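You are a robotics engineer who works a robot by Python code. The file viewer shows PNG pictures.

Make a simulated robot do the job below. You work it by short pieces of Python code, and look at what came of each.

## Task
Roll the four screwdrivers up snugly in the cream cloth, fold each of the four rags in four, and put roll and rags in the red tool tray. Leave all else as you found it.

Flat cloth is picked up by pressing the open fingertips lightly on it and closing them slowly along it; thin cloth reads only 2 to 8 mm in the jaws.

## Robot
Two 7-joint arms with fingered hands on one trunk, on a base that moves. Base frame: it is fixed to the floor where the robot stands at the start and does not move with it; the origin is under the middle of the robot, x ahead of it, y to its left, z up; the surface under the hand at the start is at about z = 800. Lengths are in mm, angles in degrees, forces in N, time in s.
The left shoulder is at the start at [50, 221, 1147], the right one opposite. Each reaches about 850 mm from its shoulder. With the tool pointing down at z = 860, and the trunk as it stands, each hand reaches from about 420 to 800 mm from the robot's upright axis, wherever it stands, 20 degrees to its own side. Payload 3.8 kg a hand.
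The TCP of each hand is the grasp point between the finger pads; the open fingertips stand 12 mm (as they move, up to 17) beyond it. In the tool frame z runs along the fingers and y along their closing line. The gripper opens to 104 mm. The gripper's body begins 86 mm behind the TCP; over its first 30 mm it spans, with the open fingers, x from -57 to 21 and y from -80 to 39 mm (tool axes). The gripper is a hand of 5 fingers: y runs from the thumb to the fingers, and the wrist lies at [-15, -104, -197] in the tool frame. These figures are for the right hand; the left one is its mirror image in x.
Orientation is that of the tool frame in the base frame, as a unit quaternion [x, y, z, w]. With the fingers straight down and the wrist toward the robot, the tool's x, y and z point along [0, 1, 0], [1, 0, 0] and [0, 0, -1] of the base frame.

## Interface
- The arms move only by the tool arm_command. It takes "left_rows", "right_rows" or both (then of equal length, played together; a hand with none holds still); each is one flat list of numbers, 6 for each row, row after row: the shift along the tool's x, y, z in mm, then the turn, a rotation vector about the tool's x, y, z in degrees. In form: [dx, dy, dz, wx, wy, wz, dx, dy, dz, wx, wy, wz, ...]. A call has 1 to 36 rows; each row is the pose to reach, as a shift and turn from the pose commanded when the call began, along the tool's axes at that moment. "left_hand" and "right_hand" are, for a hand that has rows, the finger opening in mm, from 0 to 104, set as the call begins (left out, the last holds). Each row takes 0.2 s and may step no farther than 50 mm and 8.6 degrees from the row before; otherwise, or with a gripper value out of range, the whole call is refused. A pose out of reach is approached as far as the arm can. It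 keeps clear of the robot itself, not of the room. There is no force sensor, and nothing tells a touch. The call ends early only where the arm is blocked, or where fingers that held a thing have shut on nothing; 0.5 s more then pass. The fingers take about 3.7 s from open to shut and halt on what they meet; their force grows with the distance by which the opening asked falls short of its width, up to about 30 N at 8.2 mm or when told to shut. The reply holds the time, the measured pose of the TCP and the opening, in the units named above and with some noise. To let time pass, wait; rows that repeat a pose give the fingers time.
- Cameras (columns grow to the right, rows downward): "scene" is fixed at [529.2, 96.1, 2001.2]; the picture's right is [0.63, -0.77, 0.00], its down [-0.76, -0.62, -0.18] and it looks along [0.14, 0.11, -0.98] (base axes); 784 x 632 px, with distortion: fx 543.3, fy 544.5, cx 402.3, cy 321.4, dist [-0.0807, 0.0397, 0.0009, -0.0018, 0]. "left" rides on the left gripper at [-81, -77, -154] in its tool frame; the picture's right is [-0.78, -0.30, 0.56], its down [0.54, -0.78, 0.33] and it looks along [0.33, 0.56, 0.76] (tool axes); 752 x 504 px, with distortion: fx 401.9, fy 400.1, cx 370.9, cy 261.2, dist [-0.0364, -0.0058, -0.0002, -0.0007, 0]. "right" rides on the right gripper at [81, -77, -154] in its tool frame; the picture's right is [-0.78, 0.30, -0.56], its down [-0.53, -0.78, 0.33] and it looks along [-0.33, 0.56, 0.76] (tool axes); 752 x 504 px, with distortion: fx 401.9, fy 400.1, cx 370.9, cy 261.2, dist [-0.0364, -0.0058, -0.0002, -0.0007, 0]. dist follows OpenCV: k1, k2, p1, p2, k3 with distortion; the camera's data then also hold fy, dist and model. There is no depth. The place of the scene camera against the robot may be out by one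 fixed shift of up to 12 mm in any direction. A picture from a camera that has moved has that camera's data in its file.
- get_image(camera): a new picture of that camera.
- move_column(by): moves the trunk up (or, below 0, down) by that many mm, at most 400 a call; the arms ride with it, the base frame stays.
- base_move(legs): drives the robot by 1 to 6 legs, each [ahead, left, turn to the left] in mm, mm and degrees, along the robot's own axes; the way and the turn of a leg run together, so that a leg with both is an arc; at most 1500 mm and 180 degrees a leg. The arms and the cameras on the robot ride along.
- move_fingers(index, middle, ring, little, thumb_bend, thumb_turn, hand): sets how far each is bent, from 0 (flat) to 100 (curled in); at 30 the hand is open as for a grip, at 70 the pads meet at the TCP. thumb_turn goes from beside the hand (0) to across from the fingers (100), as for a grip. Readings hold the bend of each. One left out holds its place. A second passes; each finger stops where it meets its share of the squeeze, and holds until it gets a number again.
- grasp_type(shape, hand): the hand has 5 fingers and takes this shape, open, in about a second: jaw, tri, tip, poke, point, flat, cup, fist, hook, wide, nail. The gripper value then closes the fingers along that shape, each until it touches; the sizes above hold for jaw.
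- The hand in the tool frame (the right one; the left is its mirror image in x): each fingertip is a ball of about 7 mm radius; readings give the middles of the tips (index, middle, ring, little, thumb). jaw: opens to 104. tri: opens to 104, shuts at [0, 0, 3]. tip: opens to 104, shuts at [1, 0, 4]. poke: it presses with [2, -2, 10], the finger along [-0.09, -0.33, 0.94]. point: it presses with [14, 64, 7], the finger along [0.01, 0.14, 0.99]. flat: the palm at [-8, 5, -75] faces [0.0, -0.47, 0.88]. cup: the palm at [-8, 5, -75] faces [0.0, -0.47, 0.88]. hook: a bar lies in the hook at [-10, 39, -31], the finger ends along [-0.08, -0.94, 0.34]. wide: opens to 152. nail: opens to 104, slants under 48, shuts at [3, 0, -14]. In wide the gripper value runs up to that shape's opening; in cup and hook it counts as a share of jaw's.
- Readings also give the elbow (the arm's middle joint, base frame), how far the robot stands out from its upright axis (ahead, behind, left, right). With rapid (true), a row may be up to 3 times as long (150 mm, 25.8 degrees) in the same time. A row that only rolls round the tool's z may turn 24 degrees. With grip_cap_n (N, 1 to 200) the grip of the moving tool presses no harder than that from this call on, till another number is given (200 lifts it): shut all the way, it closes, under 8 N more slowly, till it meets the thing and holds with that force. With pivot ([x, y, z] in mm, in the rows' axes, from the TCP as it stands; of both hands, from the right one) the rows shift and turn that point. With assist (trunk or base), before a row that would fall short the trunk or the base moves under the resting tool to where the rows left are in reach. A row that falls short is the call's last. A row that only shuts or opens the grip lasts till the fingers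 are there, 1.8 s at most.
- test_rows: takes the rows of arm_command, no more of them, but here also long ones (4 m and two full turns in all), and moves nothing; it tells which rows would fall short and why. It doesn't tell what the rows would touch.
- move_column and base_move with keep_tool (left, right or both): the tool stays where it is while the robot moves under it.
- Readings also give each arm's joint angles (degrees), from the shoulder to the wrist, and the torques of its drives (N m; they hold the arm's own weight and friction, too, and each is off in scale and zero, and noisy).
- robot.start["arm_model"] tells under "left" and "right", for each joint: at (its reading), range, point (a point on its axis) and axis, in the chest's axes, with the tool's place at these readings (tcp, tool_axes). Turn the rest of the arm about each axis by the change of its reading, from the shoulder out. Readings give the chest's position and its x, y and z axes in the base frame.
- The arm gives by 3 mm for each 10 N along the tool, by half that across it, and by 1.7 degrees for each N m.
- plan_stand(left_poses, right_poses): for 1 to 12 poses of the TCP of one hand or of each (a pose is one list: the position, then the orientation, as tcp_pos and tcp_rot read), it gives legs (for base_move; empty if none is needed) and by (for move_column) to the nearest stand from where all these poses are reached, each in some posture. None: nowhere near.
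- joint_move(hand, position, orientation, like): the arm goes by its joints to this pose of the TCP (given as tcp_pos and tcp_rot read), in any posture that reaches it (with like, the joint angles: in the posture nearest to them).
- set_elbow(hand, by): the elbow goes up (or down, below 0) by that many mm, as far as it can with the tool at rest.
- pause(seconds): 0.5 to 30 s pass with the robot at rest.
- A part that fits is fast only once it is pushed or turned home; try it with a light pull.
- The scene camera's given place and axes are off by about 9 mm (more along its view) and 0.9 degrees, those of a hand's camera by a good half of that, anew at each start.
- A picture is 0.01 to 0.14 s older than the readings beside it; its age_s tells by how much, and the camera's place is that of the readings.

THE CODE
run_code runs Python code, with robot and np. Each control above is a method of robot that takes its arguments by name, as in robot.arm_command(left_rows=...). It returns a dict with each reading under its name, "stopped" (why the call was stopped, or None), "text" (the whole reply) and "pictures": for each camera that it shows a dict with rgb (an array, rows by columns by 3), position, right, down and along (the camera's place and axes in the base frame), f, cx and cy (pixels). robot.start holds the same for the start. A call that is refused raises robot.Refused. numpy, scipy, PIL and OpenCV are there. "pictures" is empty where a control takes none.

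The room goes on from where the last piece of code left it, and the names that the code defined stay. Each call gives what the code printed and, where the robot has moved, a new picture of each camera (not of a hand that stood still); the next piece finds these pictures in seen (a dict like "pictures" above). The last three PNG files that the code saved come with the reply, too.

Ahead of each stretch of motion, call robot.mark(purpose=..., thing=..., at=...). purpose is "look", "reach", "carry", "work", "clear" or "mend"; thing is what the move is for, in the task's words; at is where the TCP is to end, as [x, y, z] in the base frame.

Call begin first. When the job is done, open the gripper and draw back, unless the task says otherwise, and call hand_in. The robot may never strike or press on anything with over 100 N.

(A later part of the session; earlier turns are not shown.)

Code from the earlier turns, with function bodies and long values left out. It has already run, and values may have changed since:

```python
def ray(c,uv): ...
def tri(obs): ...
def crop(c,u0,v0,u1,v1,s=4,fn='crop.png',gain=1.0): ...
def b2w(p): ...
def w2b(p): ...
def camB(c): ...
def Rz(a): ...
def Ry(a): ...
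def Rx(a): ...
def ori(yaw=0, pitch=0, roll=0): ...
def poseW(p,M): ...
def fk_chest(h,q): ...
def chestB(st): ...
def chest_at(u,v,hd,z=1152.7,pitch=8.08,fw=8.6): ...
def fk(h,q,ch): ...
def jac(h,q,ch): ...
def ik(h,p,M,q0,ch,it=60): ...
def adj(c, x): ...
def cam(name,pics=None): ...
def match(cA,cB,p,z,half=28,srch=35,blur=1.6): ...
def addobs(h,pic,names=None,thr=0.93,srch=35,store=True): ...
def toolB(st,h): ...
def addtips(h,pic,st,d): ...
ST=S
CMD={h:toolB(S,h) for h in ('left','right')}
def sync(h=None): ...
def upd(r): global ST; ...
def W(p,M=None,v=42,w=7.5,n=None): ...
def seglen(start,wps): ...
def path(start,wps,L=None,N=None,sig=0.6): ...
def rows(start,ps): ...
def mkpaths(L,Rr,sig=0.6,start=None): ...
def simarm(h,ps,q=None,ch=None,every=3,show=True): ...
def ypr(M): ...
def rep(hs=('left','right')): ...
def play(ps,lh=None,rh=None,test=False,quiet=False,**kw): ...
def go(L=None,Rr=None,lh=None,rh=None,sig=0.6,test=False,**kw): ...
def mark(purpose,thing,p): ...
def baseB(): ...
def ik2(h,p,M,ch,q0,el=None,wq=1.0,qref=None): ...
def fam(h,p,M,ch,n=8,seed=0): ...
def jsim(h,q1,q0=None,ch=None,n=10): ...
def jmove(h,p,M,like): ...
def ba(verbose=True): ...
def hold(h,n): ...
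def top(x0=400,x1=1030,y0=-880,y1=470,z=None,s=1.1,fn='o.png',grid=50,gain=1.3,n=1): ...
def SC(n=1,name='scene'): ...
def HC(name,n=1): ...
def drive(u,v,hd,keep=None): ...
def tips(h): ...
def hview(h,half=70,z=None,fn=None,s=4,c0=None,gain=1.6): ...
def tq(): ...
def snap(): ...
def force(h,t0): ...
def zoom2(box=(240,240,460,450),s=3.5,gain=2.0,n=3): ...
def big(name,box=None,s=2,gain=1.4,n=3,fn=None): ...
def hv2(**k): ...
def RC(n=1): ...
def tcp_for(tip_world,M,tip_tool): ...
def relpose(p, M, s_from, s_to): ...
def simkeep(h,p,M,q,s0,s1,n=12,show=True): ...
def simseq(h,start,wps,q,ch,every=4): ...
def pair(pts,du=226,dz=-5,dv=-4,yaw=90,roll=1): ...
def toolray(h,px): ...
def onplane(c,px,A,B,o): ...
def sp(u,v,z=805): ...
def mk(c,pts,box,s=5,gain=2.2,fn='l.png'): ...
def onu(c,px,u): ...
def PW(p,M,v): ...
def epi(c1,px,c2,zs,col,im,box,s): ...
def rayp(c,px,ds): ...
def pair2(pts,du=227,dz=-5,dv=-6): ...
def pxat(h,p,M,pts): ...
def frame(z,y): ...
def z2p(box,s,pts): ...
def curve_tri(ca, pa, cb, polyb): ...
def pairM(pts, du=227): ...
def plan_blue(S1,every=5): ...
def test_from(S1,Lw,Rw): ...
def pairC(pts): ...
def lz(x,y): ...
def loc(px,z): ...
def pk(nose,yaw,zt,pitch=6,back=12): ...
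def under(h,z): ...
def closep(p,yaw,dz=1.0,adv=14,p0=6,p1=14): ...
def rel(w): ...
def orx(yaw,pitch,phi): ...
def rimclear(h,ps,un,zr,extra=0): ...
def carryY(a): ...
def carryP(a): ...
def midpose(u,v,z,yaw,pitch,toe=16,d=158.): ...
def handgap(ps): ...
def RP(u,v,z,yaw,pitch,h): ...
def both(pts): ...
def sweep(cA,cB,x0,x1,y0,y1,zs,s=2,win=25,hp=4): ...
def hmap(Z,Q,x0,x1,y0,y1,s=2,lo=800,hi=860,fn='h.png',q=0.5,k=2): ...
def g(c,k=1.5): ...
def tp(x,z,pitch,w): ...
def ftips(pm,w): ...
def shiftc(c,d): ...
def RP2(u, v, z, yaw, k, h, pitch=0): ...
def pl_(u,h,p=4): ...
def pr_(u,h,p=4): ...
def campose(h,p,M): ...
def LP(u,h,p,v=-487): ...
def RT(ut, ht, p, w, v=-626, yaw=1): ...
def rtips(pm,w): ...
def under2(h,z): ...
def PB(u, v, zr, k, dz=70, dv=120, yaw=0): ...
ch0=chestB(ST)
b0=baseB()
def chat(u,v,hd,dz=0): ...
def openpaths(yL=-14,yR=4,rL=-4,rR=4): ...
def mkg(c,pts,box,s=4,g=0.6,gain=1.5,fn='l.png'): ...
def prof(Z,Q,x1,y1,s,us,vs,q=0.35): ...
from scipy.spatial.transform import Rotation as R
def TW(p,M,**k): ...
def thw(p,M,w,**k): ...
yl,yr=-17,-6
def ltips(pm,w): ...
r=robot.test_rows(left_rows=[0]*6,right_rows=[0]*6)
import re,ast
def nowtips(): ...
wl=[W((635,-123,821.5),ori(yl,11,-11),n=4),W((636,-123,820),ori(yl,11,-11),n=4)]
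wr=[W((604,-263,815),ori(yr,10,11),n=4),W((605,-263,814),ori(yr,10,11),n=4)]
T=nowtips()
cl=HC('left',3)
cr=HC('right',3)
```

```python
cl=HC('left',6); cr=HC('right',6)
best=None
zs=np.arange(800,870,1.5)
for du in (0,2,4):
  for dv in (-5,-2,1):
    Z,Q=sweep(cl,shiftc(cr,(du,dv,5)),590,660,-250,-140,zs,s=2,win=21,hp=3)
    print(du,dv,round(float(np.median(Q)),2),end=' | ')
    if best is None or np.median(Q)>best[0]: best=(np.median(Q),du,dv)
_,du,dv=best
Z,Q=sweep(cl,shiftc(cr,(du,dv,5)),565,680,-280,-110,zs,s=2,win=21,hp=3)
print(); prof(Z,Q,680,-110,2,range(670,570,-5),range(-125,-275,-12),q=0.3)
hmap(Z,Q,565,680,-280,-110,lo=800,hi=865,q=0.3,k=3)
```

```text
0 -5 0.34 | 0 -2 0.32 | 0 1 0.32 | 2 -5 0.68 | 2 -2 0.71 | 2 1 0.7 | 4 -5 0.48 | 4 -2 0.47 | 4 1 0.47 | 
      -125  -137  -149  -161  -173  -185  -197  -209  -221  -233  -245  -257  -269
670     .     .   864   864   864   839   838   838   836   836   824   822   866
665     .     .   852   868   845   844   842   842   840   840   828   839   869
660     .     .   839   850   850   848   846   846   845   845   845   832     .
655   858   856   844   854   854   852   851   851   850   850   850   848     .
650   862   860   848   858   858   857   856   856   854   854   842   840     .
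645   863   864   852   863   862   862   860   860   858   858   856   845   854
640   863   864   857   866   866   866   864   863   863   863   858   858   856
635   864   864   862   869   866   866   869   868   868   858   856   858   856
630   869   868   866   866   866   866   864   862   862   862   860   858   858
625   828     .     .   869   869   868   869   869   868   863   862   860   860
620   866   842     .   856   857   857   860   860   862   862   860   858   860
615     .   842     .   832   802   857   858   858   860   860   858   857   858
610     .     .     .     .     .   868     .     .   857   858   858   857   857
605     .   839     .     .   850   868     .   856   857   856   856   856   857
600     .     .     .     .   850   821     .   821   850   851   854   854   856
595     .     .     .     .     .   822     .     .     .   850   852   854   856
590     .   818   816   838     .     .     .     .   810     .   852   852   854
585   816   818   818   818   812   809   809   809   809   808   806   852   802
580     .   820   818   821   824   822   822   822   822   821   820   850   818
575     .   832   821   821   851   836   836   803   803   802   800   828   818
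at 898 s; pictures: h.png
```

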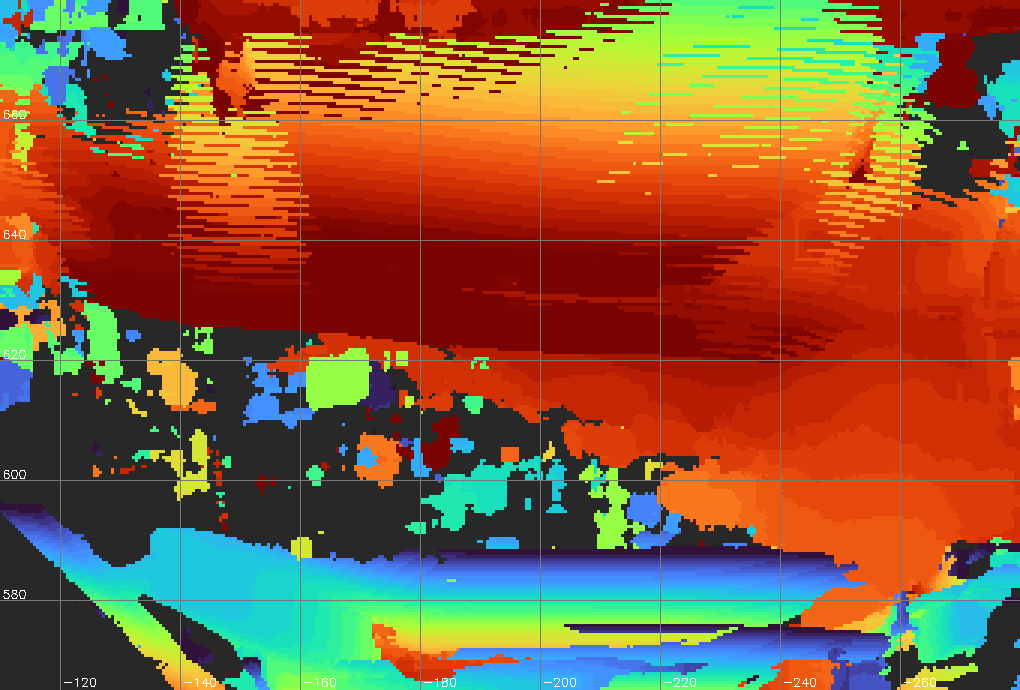

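```python
wl=[W((635,-123,815),ori(yl,0,-10),n=4),W((634,-123,815),ori(yl,0,-10),n=4)]
wr=[W((605,-263,812.5),ori(yr,4,11),n=4),W((605,-263,812.5),ori(yr,4,11),n=4)]
ps=mkpaths(wl,wr,0.3); g_=handgap(ps); print(g_)
assert g_.min()>10
mark('reach','roll',wl[-1]['p'])
go(wl,wr,lh=0,sig=0.3)
print(tips('left').round(),tips('right').round())
```

```text
[22. 20. 19. 17. 17. 17. 17. 17.]
left p [ 635.7 -121.2  817. ] dev [1.7 1.8 2. ] ypr [-17.5   1.  -10.1] w 74.2 elb [ 387.  230. 1100.] q [ 63.  48. -86. 103.  35. -46.  65.]
right p [ 605.1 -263.9  812.3] dev [ 0.1 -0.9 -0.2] ypr [-6.3  3.8 11.2] w 46.0 elb [ 219. -497.  960.] q [ 23.  25. -43. 105.   8. -65.  52.]
t 900.1 base [ 117.3 -157.3] -7.0 chest [ 110.7 -156.8 1214.7] stopped None
[[ 672. -140.  811.]
 [ 673. -122.  812.]
 [ 678. -106.  813.]
 [ 685.  -90.  822.]
 [ 599. -104.  812.]] [[ 645. -262.  811.]
 [ 633. -278.  808.]
 [ 624. -294.  808.]
 [ 625. -311.  818.]
 [ 573. -259.  807.]]
at 900 s; pictures: scene, right, left
```

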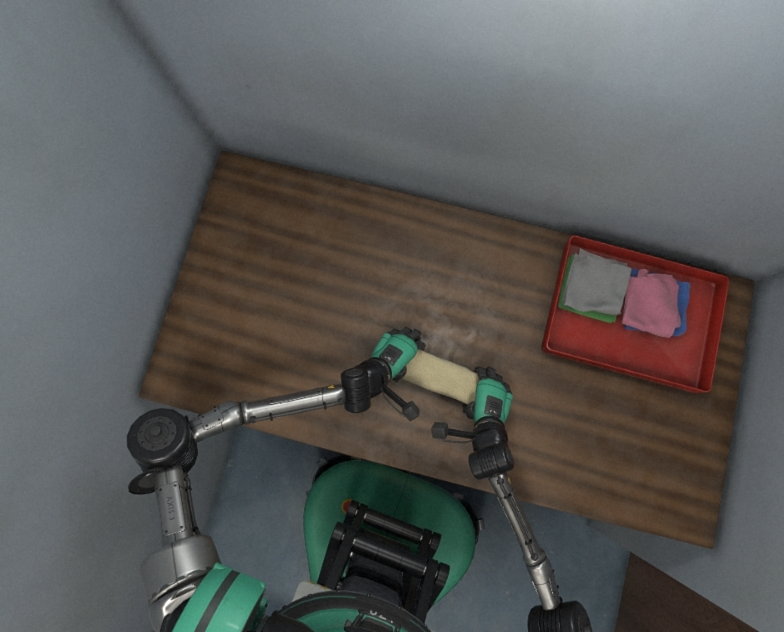

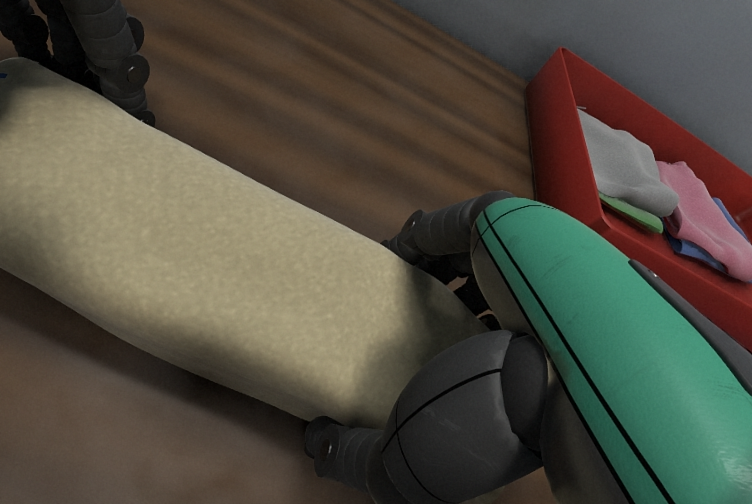

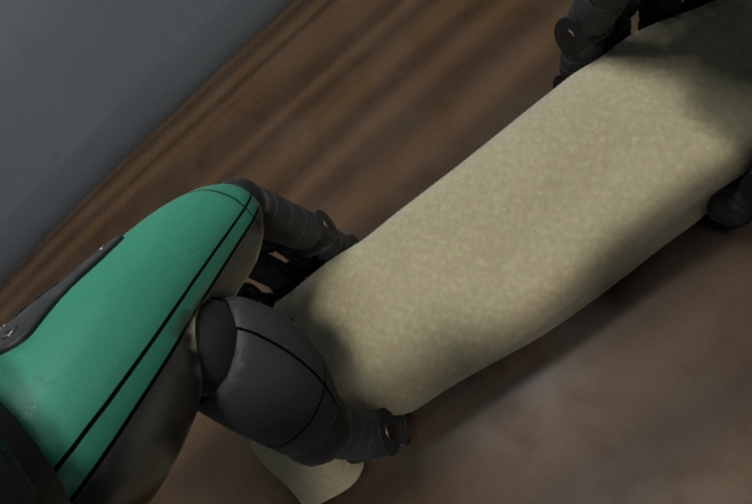

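```python
T=nowtips(); print(T['left'].round(),T['right'].round())
cl=HC('left',3); cr=HC('right',3)
mkg(cl,[],(0,0,752,504),s=1.5,g=0.8,gain=1.3,fn='left.png')
mkg(cr,[],(0,0,752,504),s=1.5,g=0.8,gain=1.3,fn='right.png')
top(420,860,-460,20,z=835,s=2.2,fn='o.png',n=3)
```

```text
[[ 670. -141.  809.]
 [ 672. -124.  809.]
 [ 675. -108.  810.]
 [ 684.  -92.  819.]
 [ 598. -106.  811.]] [[ 644. -261.  812.]
 [ 632. -277.  808.]
 [ 624. -292.  809.]
 [ 626. -310.  818.]
 [ 573. -257.  807.]]
at 900 s; pictures: scene, left.png, right.png, o.png
```

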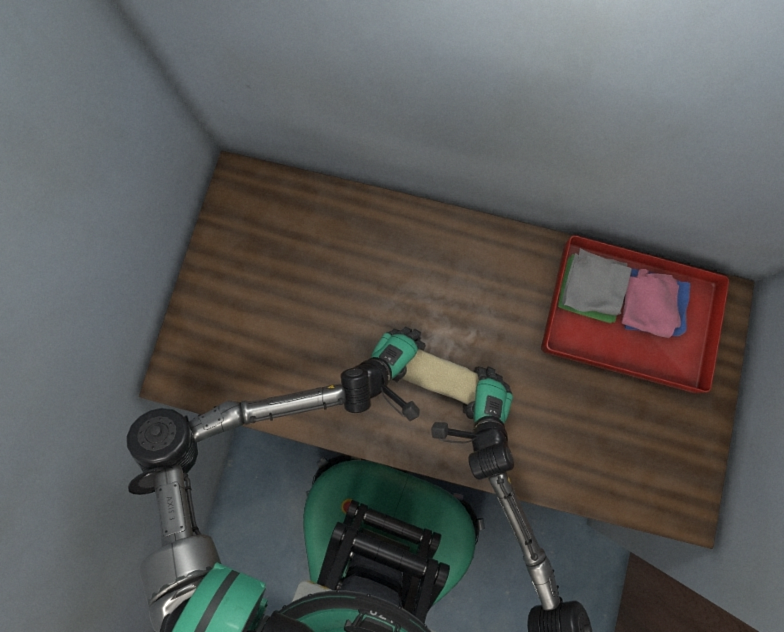

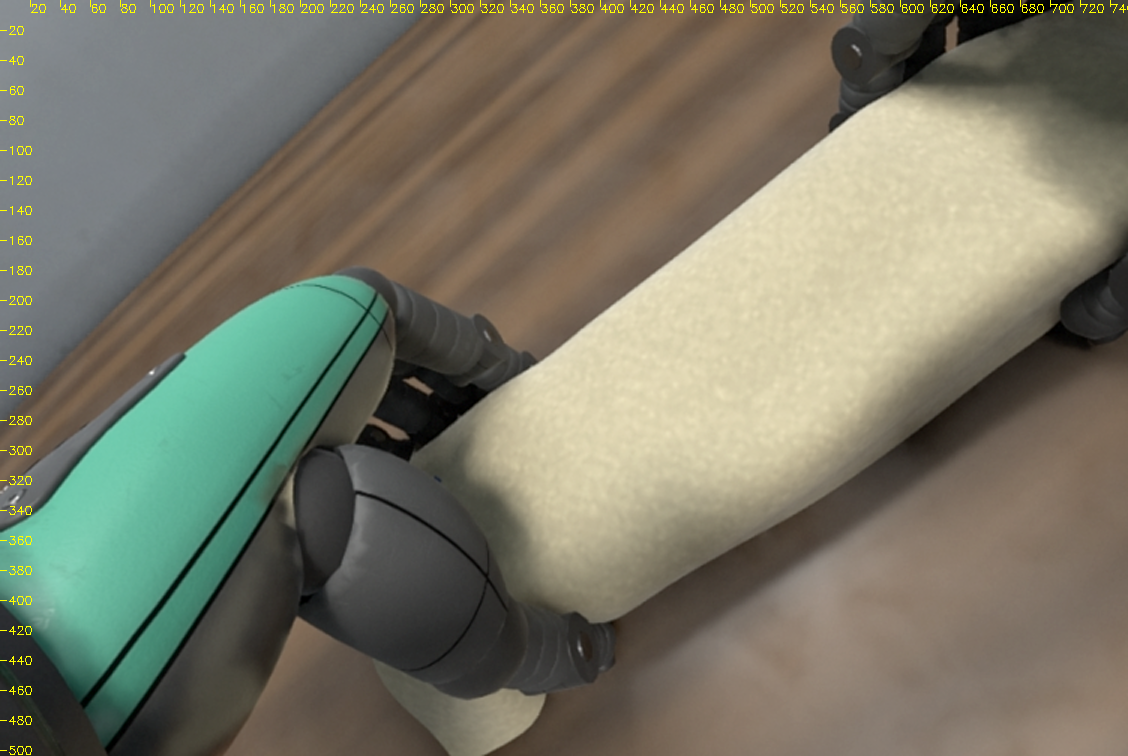

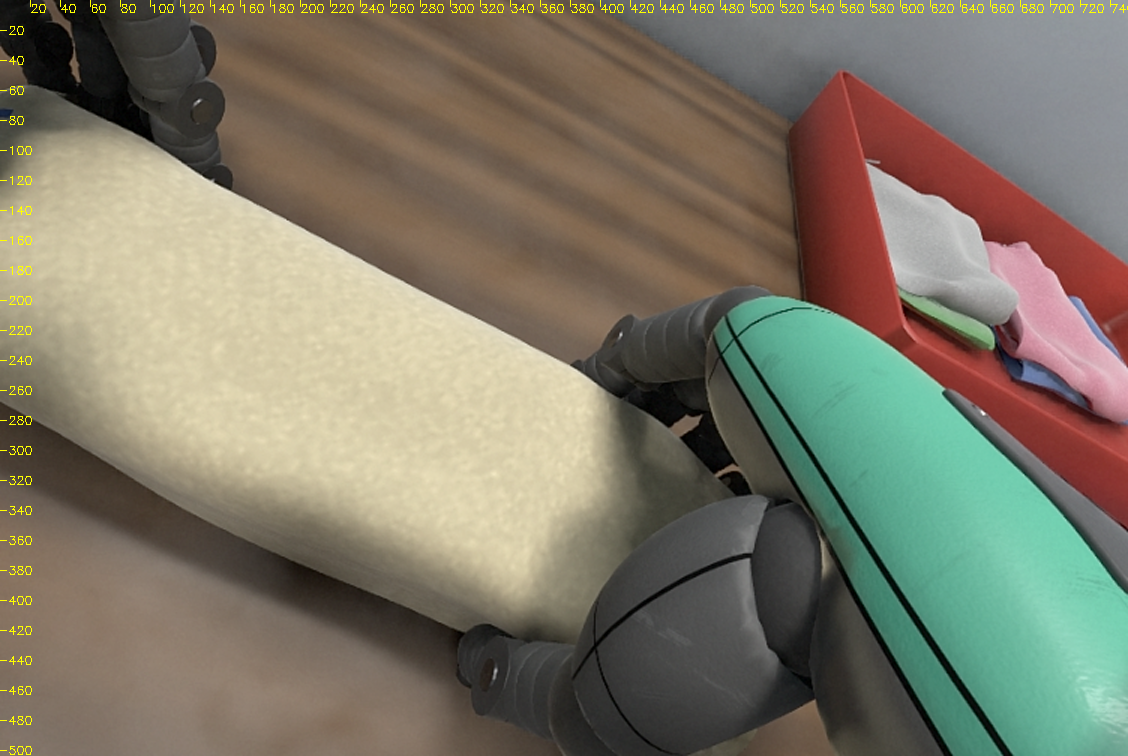

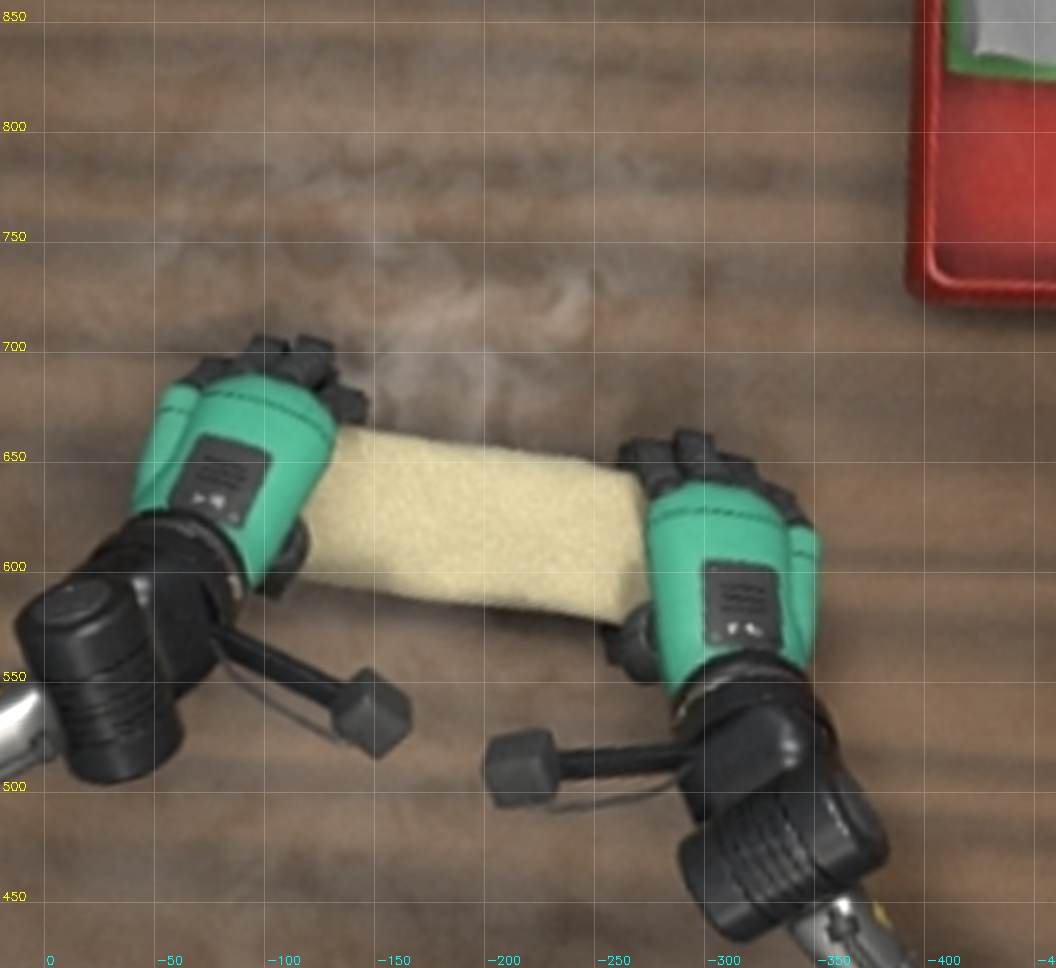

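```python
wl=[W((634,-123,841),ori(yl,1,-10),v=6)]
wr=[W((605,-263,835),ori(yr,3,11),v=6)]
mark('carry','roll',wl[-1]['p'])
go(wl,wr,sig=0.5)
print(tips('left').round(),tips('right').round())
```

```text
left p [ 634.5 -120.5  837.8] dev [ 0.5  2.5 -3.2] ypr [-17.4   1.1 -10.2] w 69.2 elb [ 388.  236. 1111.] q [ 66.  50. -87. 106.  37. -48.  66.]
right p [ 605.7 -263.6  834.7] dev [ 0.7 -0.6 -0.3] ypr [-6.4  2.9 11.2] w 45.5 elb [ 226. -498.  962.] q [ 25.  24. -42. 107.  10. -70.  51.]
t 901.9 base [ 117.3 -157.3] -7.0 chest [ 111.6 -157.  1214.2] stopped None
[[ 669. -137.  833.]
 [ 671. -122.  832.]
 [ 673. -104.  834.]
 [ 682.  -89.  843.]
 [ 599. -105.  833.]] [[ 645. -262.  833.]
 [ 633. -278.  830.]
 [ 625. -294.  830.]
 [ 626. -311.  840.]
 [ 574. -259.  830.]]
at 902 s; pictures: scene, right, left
```

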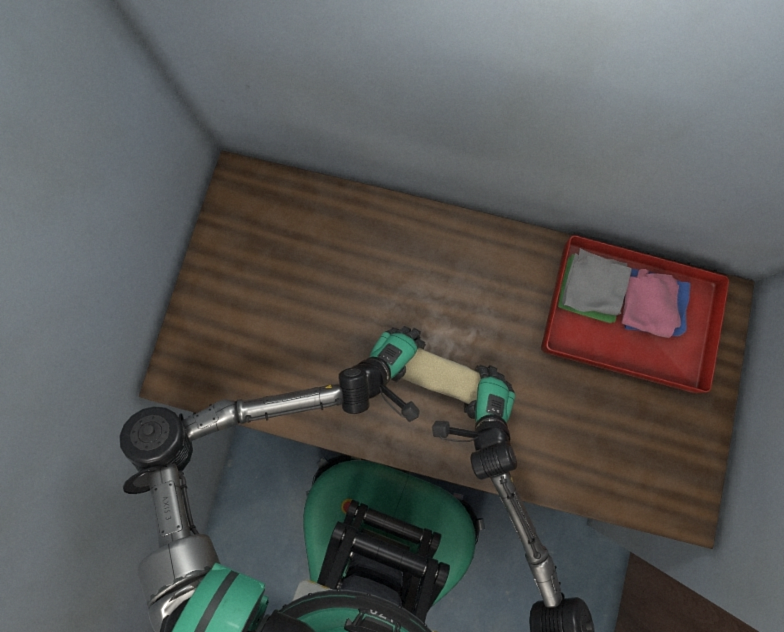

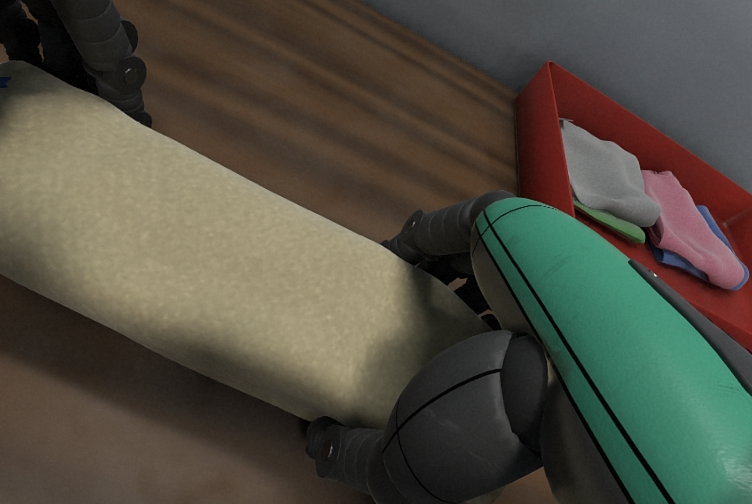

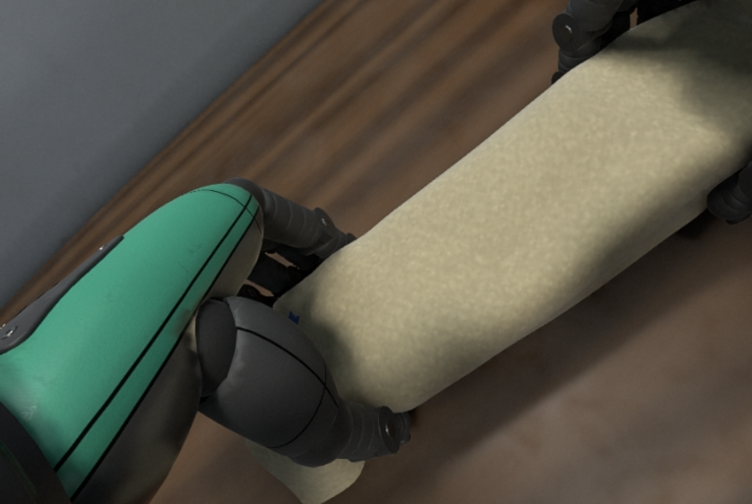

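```python
T=nowtips(); print(T['left'].round(),T['right'].round())
cl=HC('left',3); cr=HC('right',3)
mkg(cl,[],(0,0,752,504),s=1.5,g=0.8,gain=1.3,fn='left.png')
mkg(cr,[],(0,0,752,504),s=1.5,g=0.8,gain=1.3,fn='right.png')
top(420,860,-460,20,z=860,s=2.2,fn='o.png',n=3)
```

```text
[[ 669. -140.  836.]
 [ 672. -124.  834.]
 [ 674. -107.  836.]
 [ 682.  -91.  846.]
 [ 598. -107.  836.]] [[ 644. -261.  834.]
 [ 632. -276.  830.]
 [ 624. -292.  831.]
 [ 626. -309.  840.]
 [ 573. -257.  831.]]
at 902 s; pictures: scene, left.png, right.png, o.png
```

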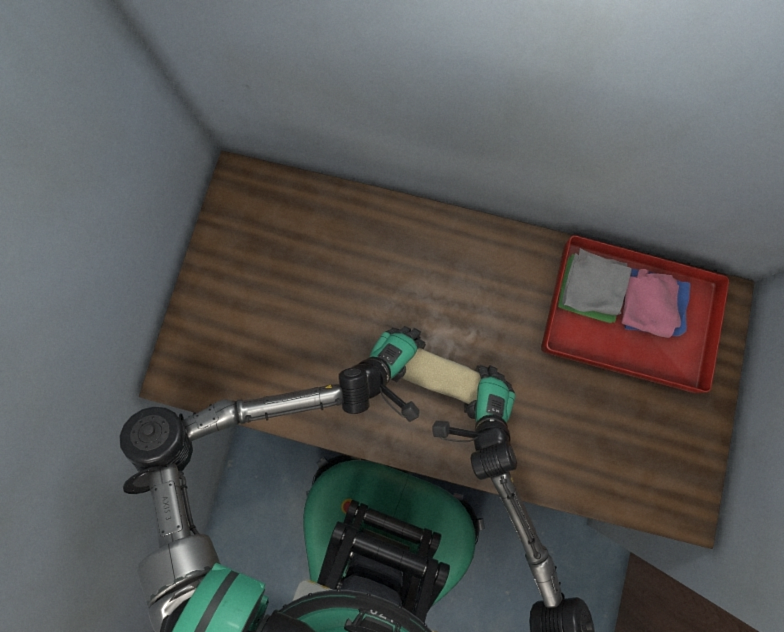

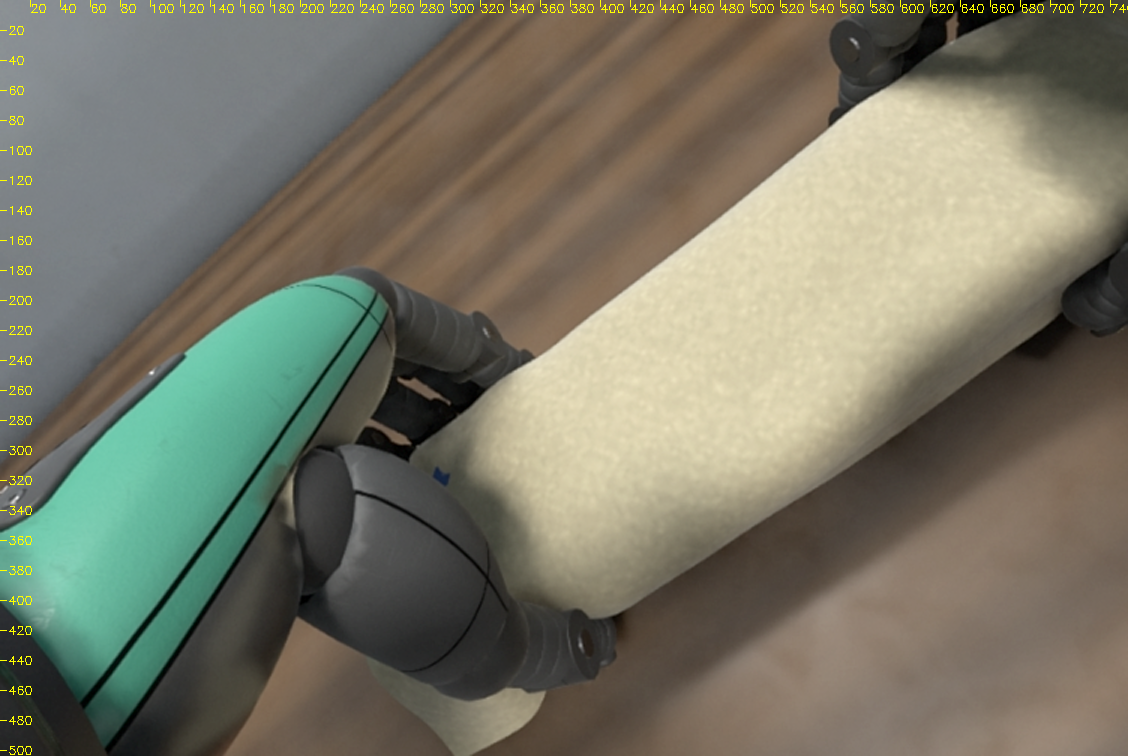

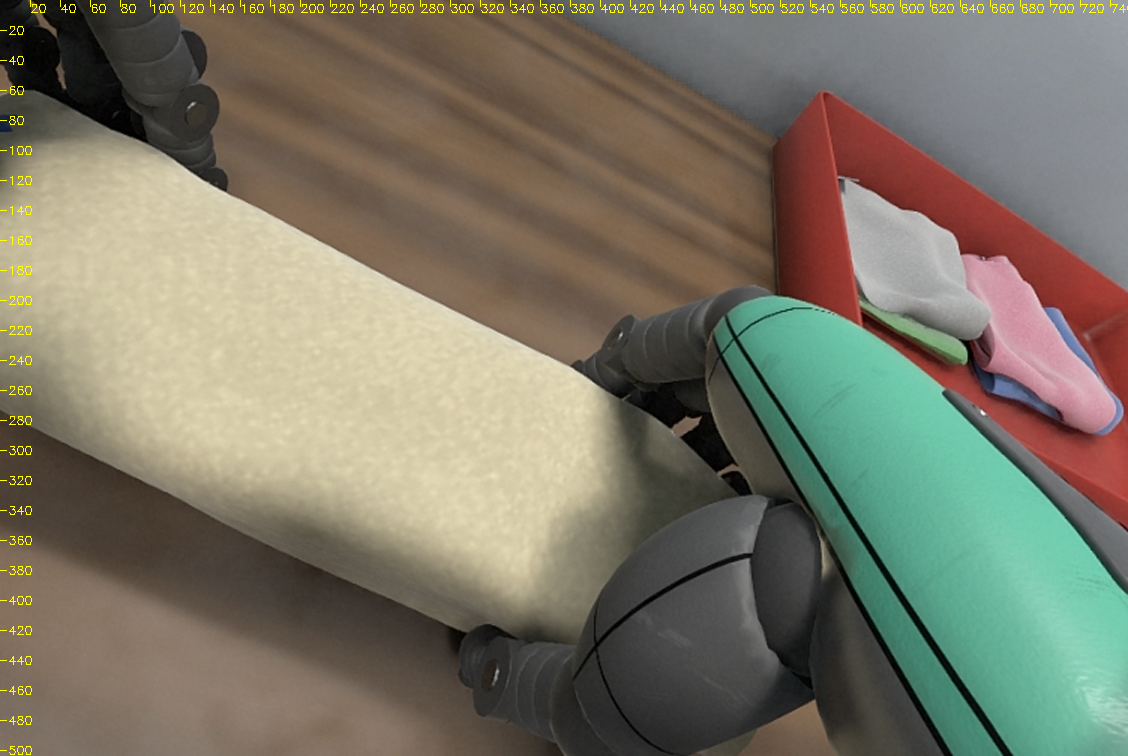

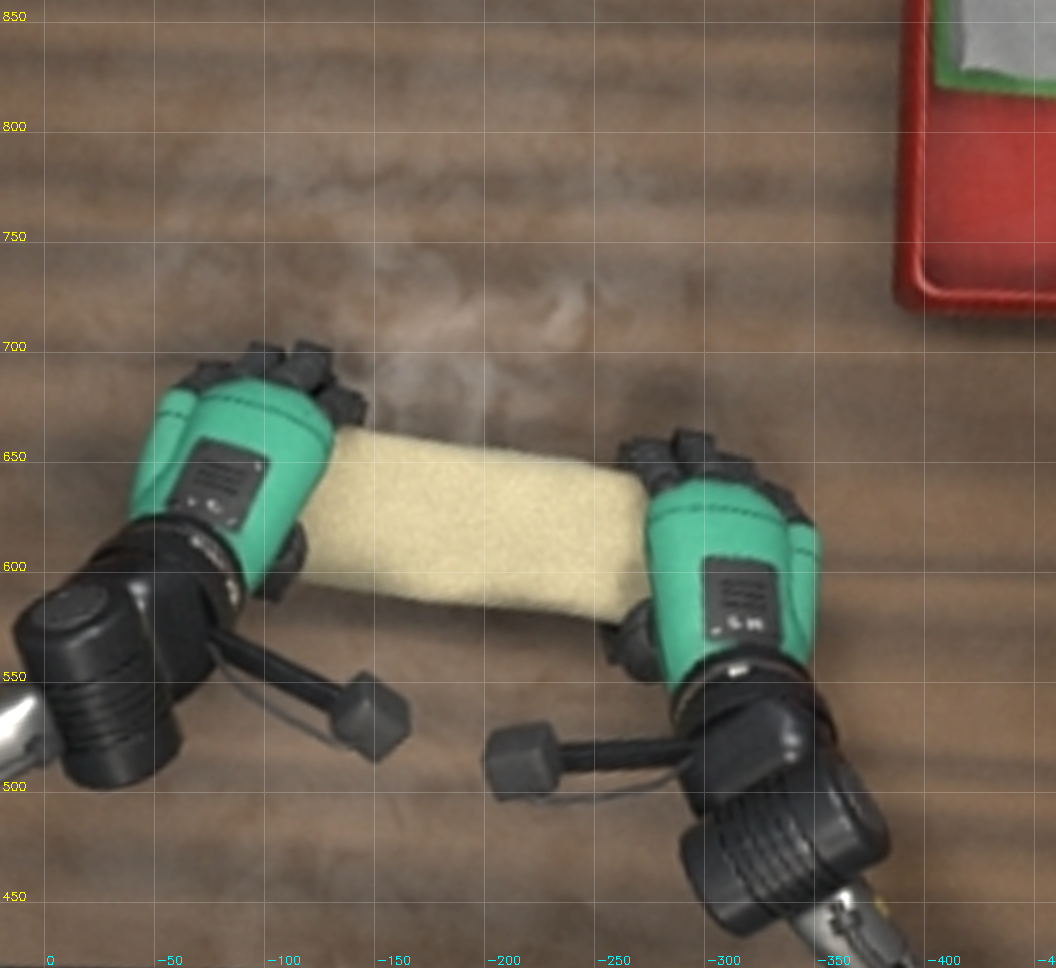

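```python
crs=shiftc(cr,(2,-2,5))
print(tri([(cl,(294,317)),(crs,(3,83))]))
mkg(cr,[],(0,0,200,160),s=5,g=0.6,gain=1.7,fn='right.png')
# rigid carry: roll frame
pL,ML=CMD['left']; pR,MR=CMD['right']
C0=(pL+pR)/2; print(C0, np.degrees(np.arctan2(*(pR-pL)[[1,0]])))
def rigid(c,yaw,pitch=0):
    A=Rz(yaw)
    if pitch:
        ax=Rz(yaw)@np.array([-np.sin(np.radians(-9.5)),np.cos(np.radians(-9.5)),0])
        A=R.from_rotvec(-ax*np.radians(pitch)).as_matrix()@A
    c=np.array(c,float)
    return (c+A@(pL-C0),A@ML),(c+A@(pR-C0),A@MR)
a,b=rigid((785,-556,830),8,5); print(a[0],ypr(a[1]),b[0],ypr(b[1]))
print(b0,ch0[0])
for (bu,bv,hd) in ((130,-357,-8),(130,-330,-10),(135,-300,-12),(135,-400,-5)):
    ch=chat(bu,bv,hd,0)
    print('base',bu,bv,hd,'chest',ch[0].round())
    for h,pm in (('left',a),('right',b)):
        q,ep,er,pts=ik(h,pm[0],pm[1],np.array(ST[h+'_joint angles']),ch,it=200); print('  ',h,q.round(),round(ep,1),round(er,1),'elb',pts[3].round())
print([ (k,ST[k]) for k in ST if 'stand' in k or 'out' in k])
```

```text
(array([ 646.1, -105.1,  870.9]), [array([1.3, 1.5]), array([ 1. , -2.1])])
[ 619.5 -193.   838. ] -101.70290148022137
[ 789.3 -484.7  833.2] [-9.   6.  -9.3] [ 780.7 -627.3  826.8] [ 2.   8.  10.7]
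[ 112.3 -352.5   -7.9] [ 123.1 -354.  1214.9]
base 130 -357 -8 chest [ 141. -359. 1215.]
   left [ 70.   9. -85.  57.  33. -46.  68.] 0.0 0.0 elb [ 478. -167. 1092.]
   right [ 46.  27. -39.  65.  46. -44.  10.] 0.1 0.0 elb [ 327. -724. 1025.]
base 130 -330 -10 chest [ 141. -332. 1215.]
   left [ 70.   7. -84.  54.  33. -47.  70.] 0.2 0.0 elb [ 483. -163. 1093.]
   right [ 48.  25. -39.  60.  51. -43.   3.] 0.0 0.0 elb [ 325. -698. 1032.]
base 135 -300 -12 chest [ 146. -302. 1215.]
   left [ 70.   4. -84.  51.  31. -48.  71.] 0.0 0.0 elb [ 491. -157. 1093.]
   right [ 51.  24. -39.  55.  56. -43.  -3.] 0.1 0.0 elb [ 326. -673. 1039.]
base 135 -400 -5 chest [ 146. -401. 1215.]
   left [ 70.  13. -85.  62.  34. -46.  67.] 0.0 0.0 elb [ 472. -171. 1092.]
   right [ 41.  28. -38.  73.  38. -46.  20.] 0.0 0.0 elb [ 333. -763. 1014.]
[('stands out', [580.0, 350.0, 490.0, 400.0]), ("left joints allow a turn about the tool's z of", [30.0, -140.0]), ("right joints allow a turn about the tool's z of", [80.0, -210.0])]
at 902 s; pictures: right.png
```

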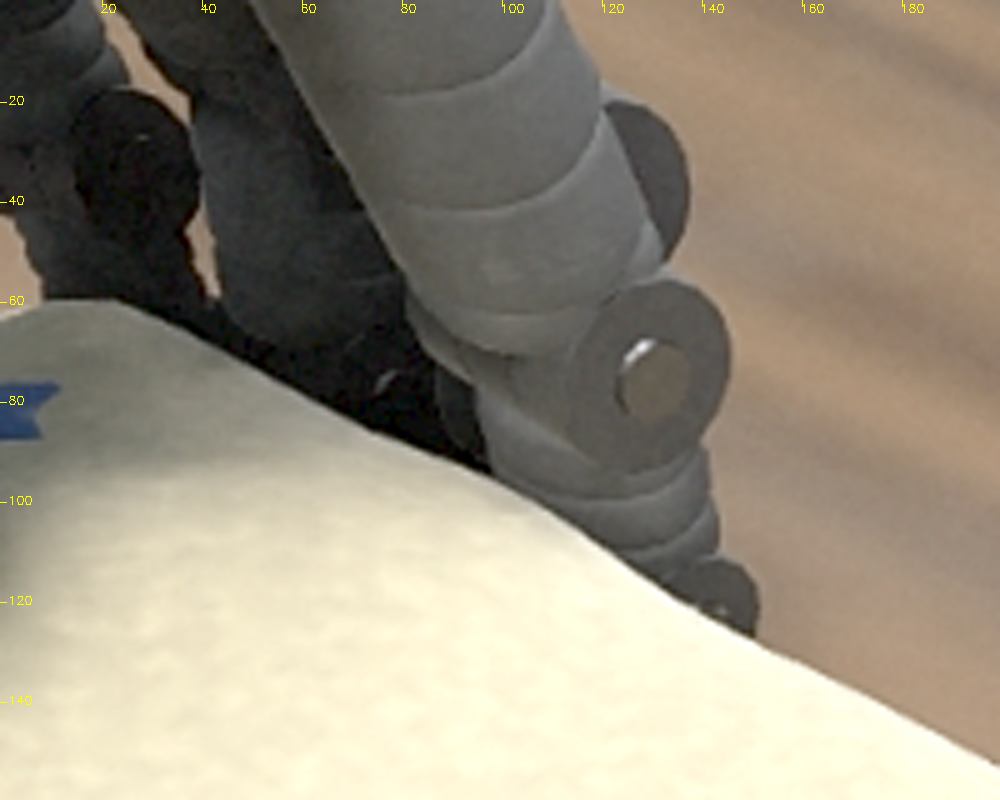

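```python
def rw(c,yaw,pitch=0,**k):
    a,b=rigid(c,yaw,pitch); return W(a[0],a[1],**k),W(b[0],b[1],**k)
def rgo(seq,sig=0.6,**kw):
    ww=[rw(*s[0],**s[1]) for s in seq]
    return go([w[0] for w in ww],[w[1] for w in ww],sig=sig,**kw)
mark('carry','roll',(790,-556,830))
rgo([(((624,-196,875),1),dict(v=18)),(((650,-215,918),4),dict(v=22))])
print(tips('left').round(),tips('right').round())
gl=np.linalg.norm(tips('left')[1]-tips('left')[4]); gr=np.linalg.norm(tips('right')[1]-tips('right')[4]); print(gl,gr)
assert 60<gl<78 and 50<gr<68
drive(130,-345,-8)
print(tips('left').round(),tips('right').round())
```

```text
left p [ 659.5 -142.2  917.5] dev [-0.1  1.9 -3.5] ypr [-13.3   1.1  -9.7] w 69.0 elb [ 410.  219. 1133.] q [ 73.  46. -82. 106.  45. -59.  66.]
right p [ 640.9 -287.1  913.9] dev [ 0.5 -1.3 -1.1] ypr [-2.7  2.7 11. ] w 45.2 elb [ 269. -510.  991.] q [ 35.  26. -38. 106.  23. -76.  43.]
t 903.9 base [ 117.3 -157.3] -7.0 chest [ 111.6 -157.  1214.5] stopped None
[[ 695. -158.  914.]
 [ 696. -141.  912.]
 [ 697. -123.  914.]
 [ 704. -107.  923.]
 [ 624. -129.  913.]] [[ 680. -283.  912.]
 [ 669. -299.  909.]
 [ 662. -316.  909.]
 [ 664. -333.  919.]
 [ 609. -284.  909.]]
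73.70332421268394 62.46382953357886
leg [  53.7 -183.9] -0.9685935869942401
left p [ 689.6 -342.3  918. ] dev [0. 0. 0.] ypr [-14.3   1.   -9.6] w 69.0 elb [ 446.   23. 1133.] q [ 73.  46. -82. 106.  45. -59.  66.]
right p [ 668.3 -486.8  914.2] dev [0. 0. 0.] ypr [-3.7  2.7 11.1] w 45.2 elb [ 291. -703.  991.] q [ 35.  26. -38. 107.  23. -76.  43.]
t 910.2 base [ 149.  -343.9] -8.0 chest [ 141.4 -347.3 1214.4] stopped None
[[ 725. -358.  914.]
 [ 727. -342.  912.]
 [ 727. -324.  915.]
 [ 734. -308.  923.]
 [ 654. -329.  914.]] [[ 708. -484.  913.]
 [ 697. -499.  910.]
 [ 689. -516.  909.]
 [ 690. -533.  919.]
 [ 636. -483.  909.]]
at 910 s; pictures: scene, right, left
```

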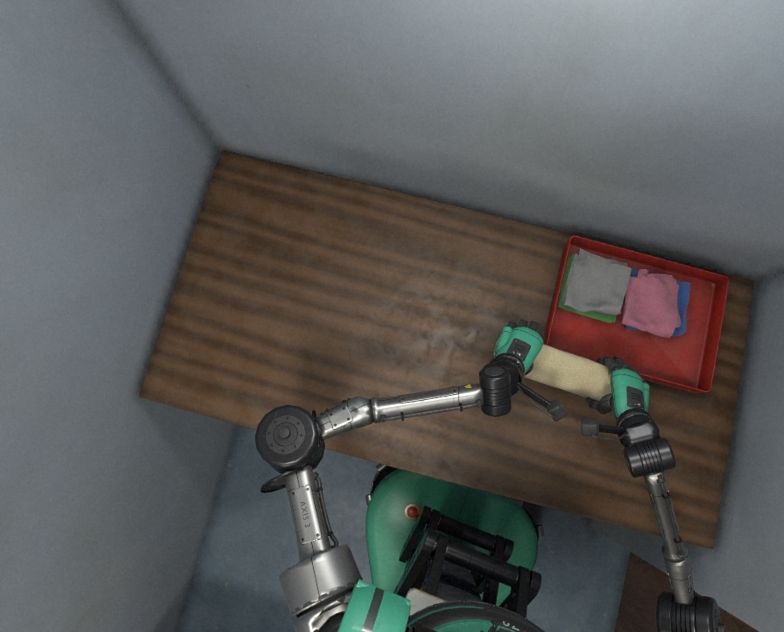

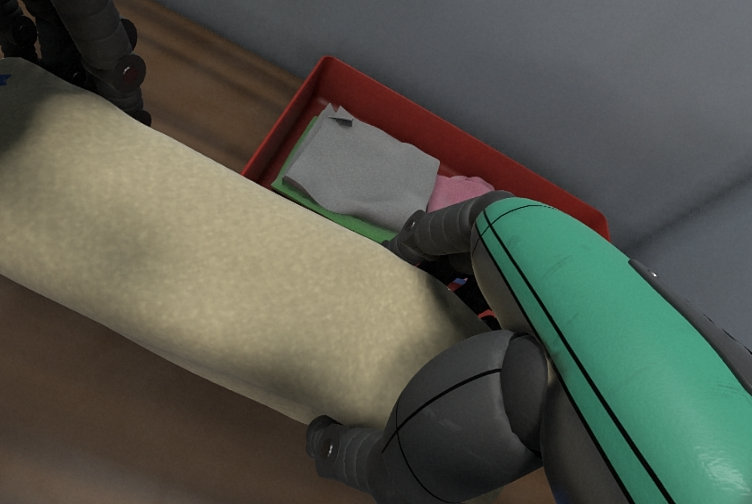

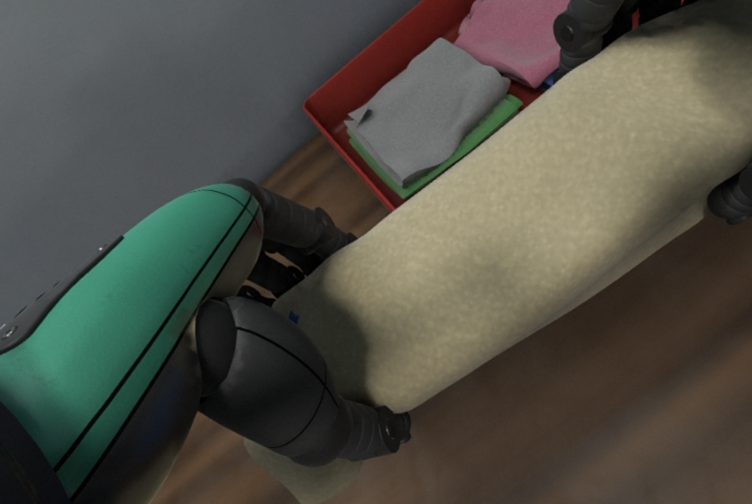

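```python
cl=HC('left',3); cr=HC('right',3)
def tool_pts(h,c,uvs,x0):
    p,M=toolB(ST,h); o=M.T@(np.array(c['position'])-p); out=[]
    for d in ray(c,np.array(uvs,float)):
        d=M.T@d; t=(x0-o[0])/d[0]; out.append(o+t*d)
    return np.array(out).round(1)
mkg(cr,[],(280,380,520,504),s=4.5,g=0.5,gain=1.8,fn='right.png')
mkg(cl,[],(200,340,440,504),s=4.5,g=0.5,gain=1.8,fn='left.png')
print('R pin',tool_pts('right',cr,[(330,449)],9)); print('L pin',tool_pts('left',cl,[(391,430)],-9))
print('R back',tool_pts('right',cr,[(308,450),(318,475),(340,479),(366,490),(378,503)],-3))
print('L back',tool_pts('left',cl,[(410,440),(395,453),(360,460),(340,459),(320,465),(290,459),(250,438),(201,408)],3))
top(600,1020,-800,-240,z=930,s=2,fn='o.png',n=3)
```

```text
R pin [[  9.  -43.2 -19.5]]
L pin [[ -9.  -47.4 -27. ]]
R back [[ -3.  -39.9  22.5]
 [ -3.  -49.1   5.9]
 [ -3.  -49.4 -11.3]
 [ -3.  -51.5 -29.1]
 [ -3.  -54.5 -37.2]]
L back [[  3.  -46.8   7. ]
 [  3.  -51.4  -8.2]
 [  3.  -52.8 -31.8]
 [  3.  -51.9 -42.2]
 [  3.  -53.1 -52.2]
 [  3.  -50.9 -63.9]
 [  3.  -45.1 -76.7]
 [  3.  -38.  -90.4]]
at 911 s; pictures: right.png, left.png, o.png
```

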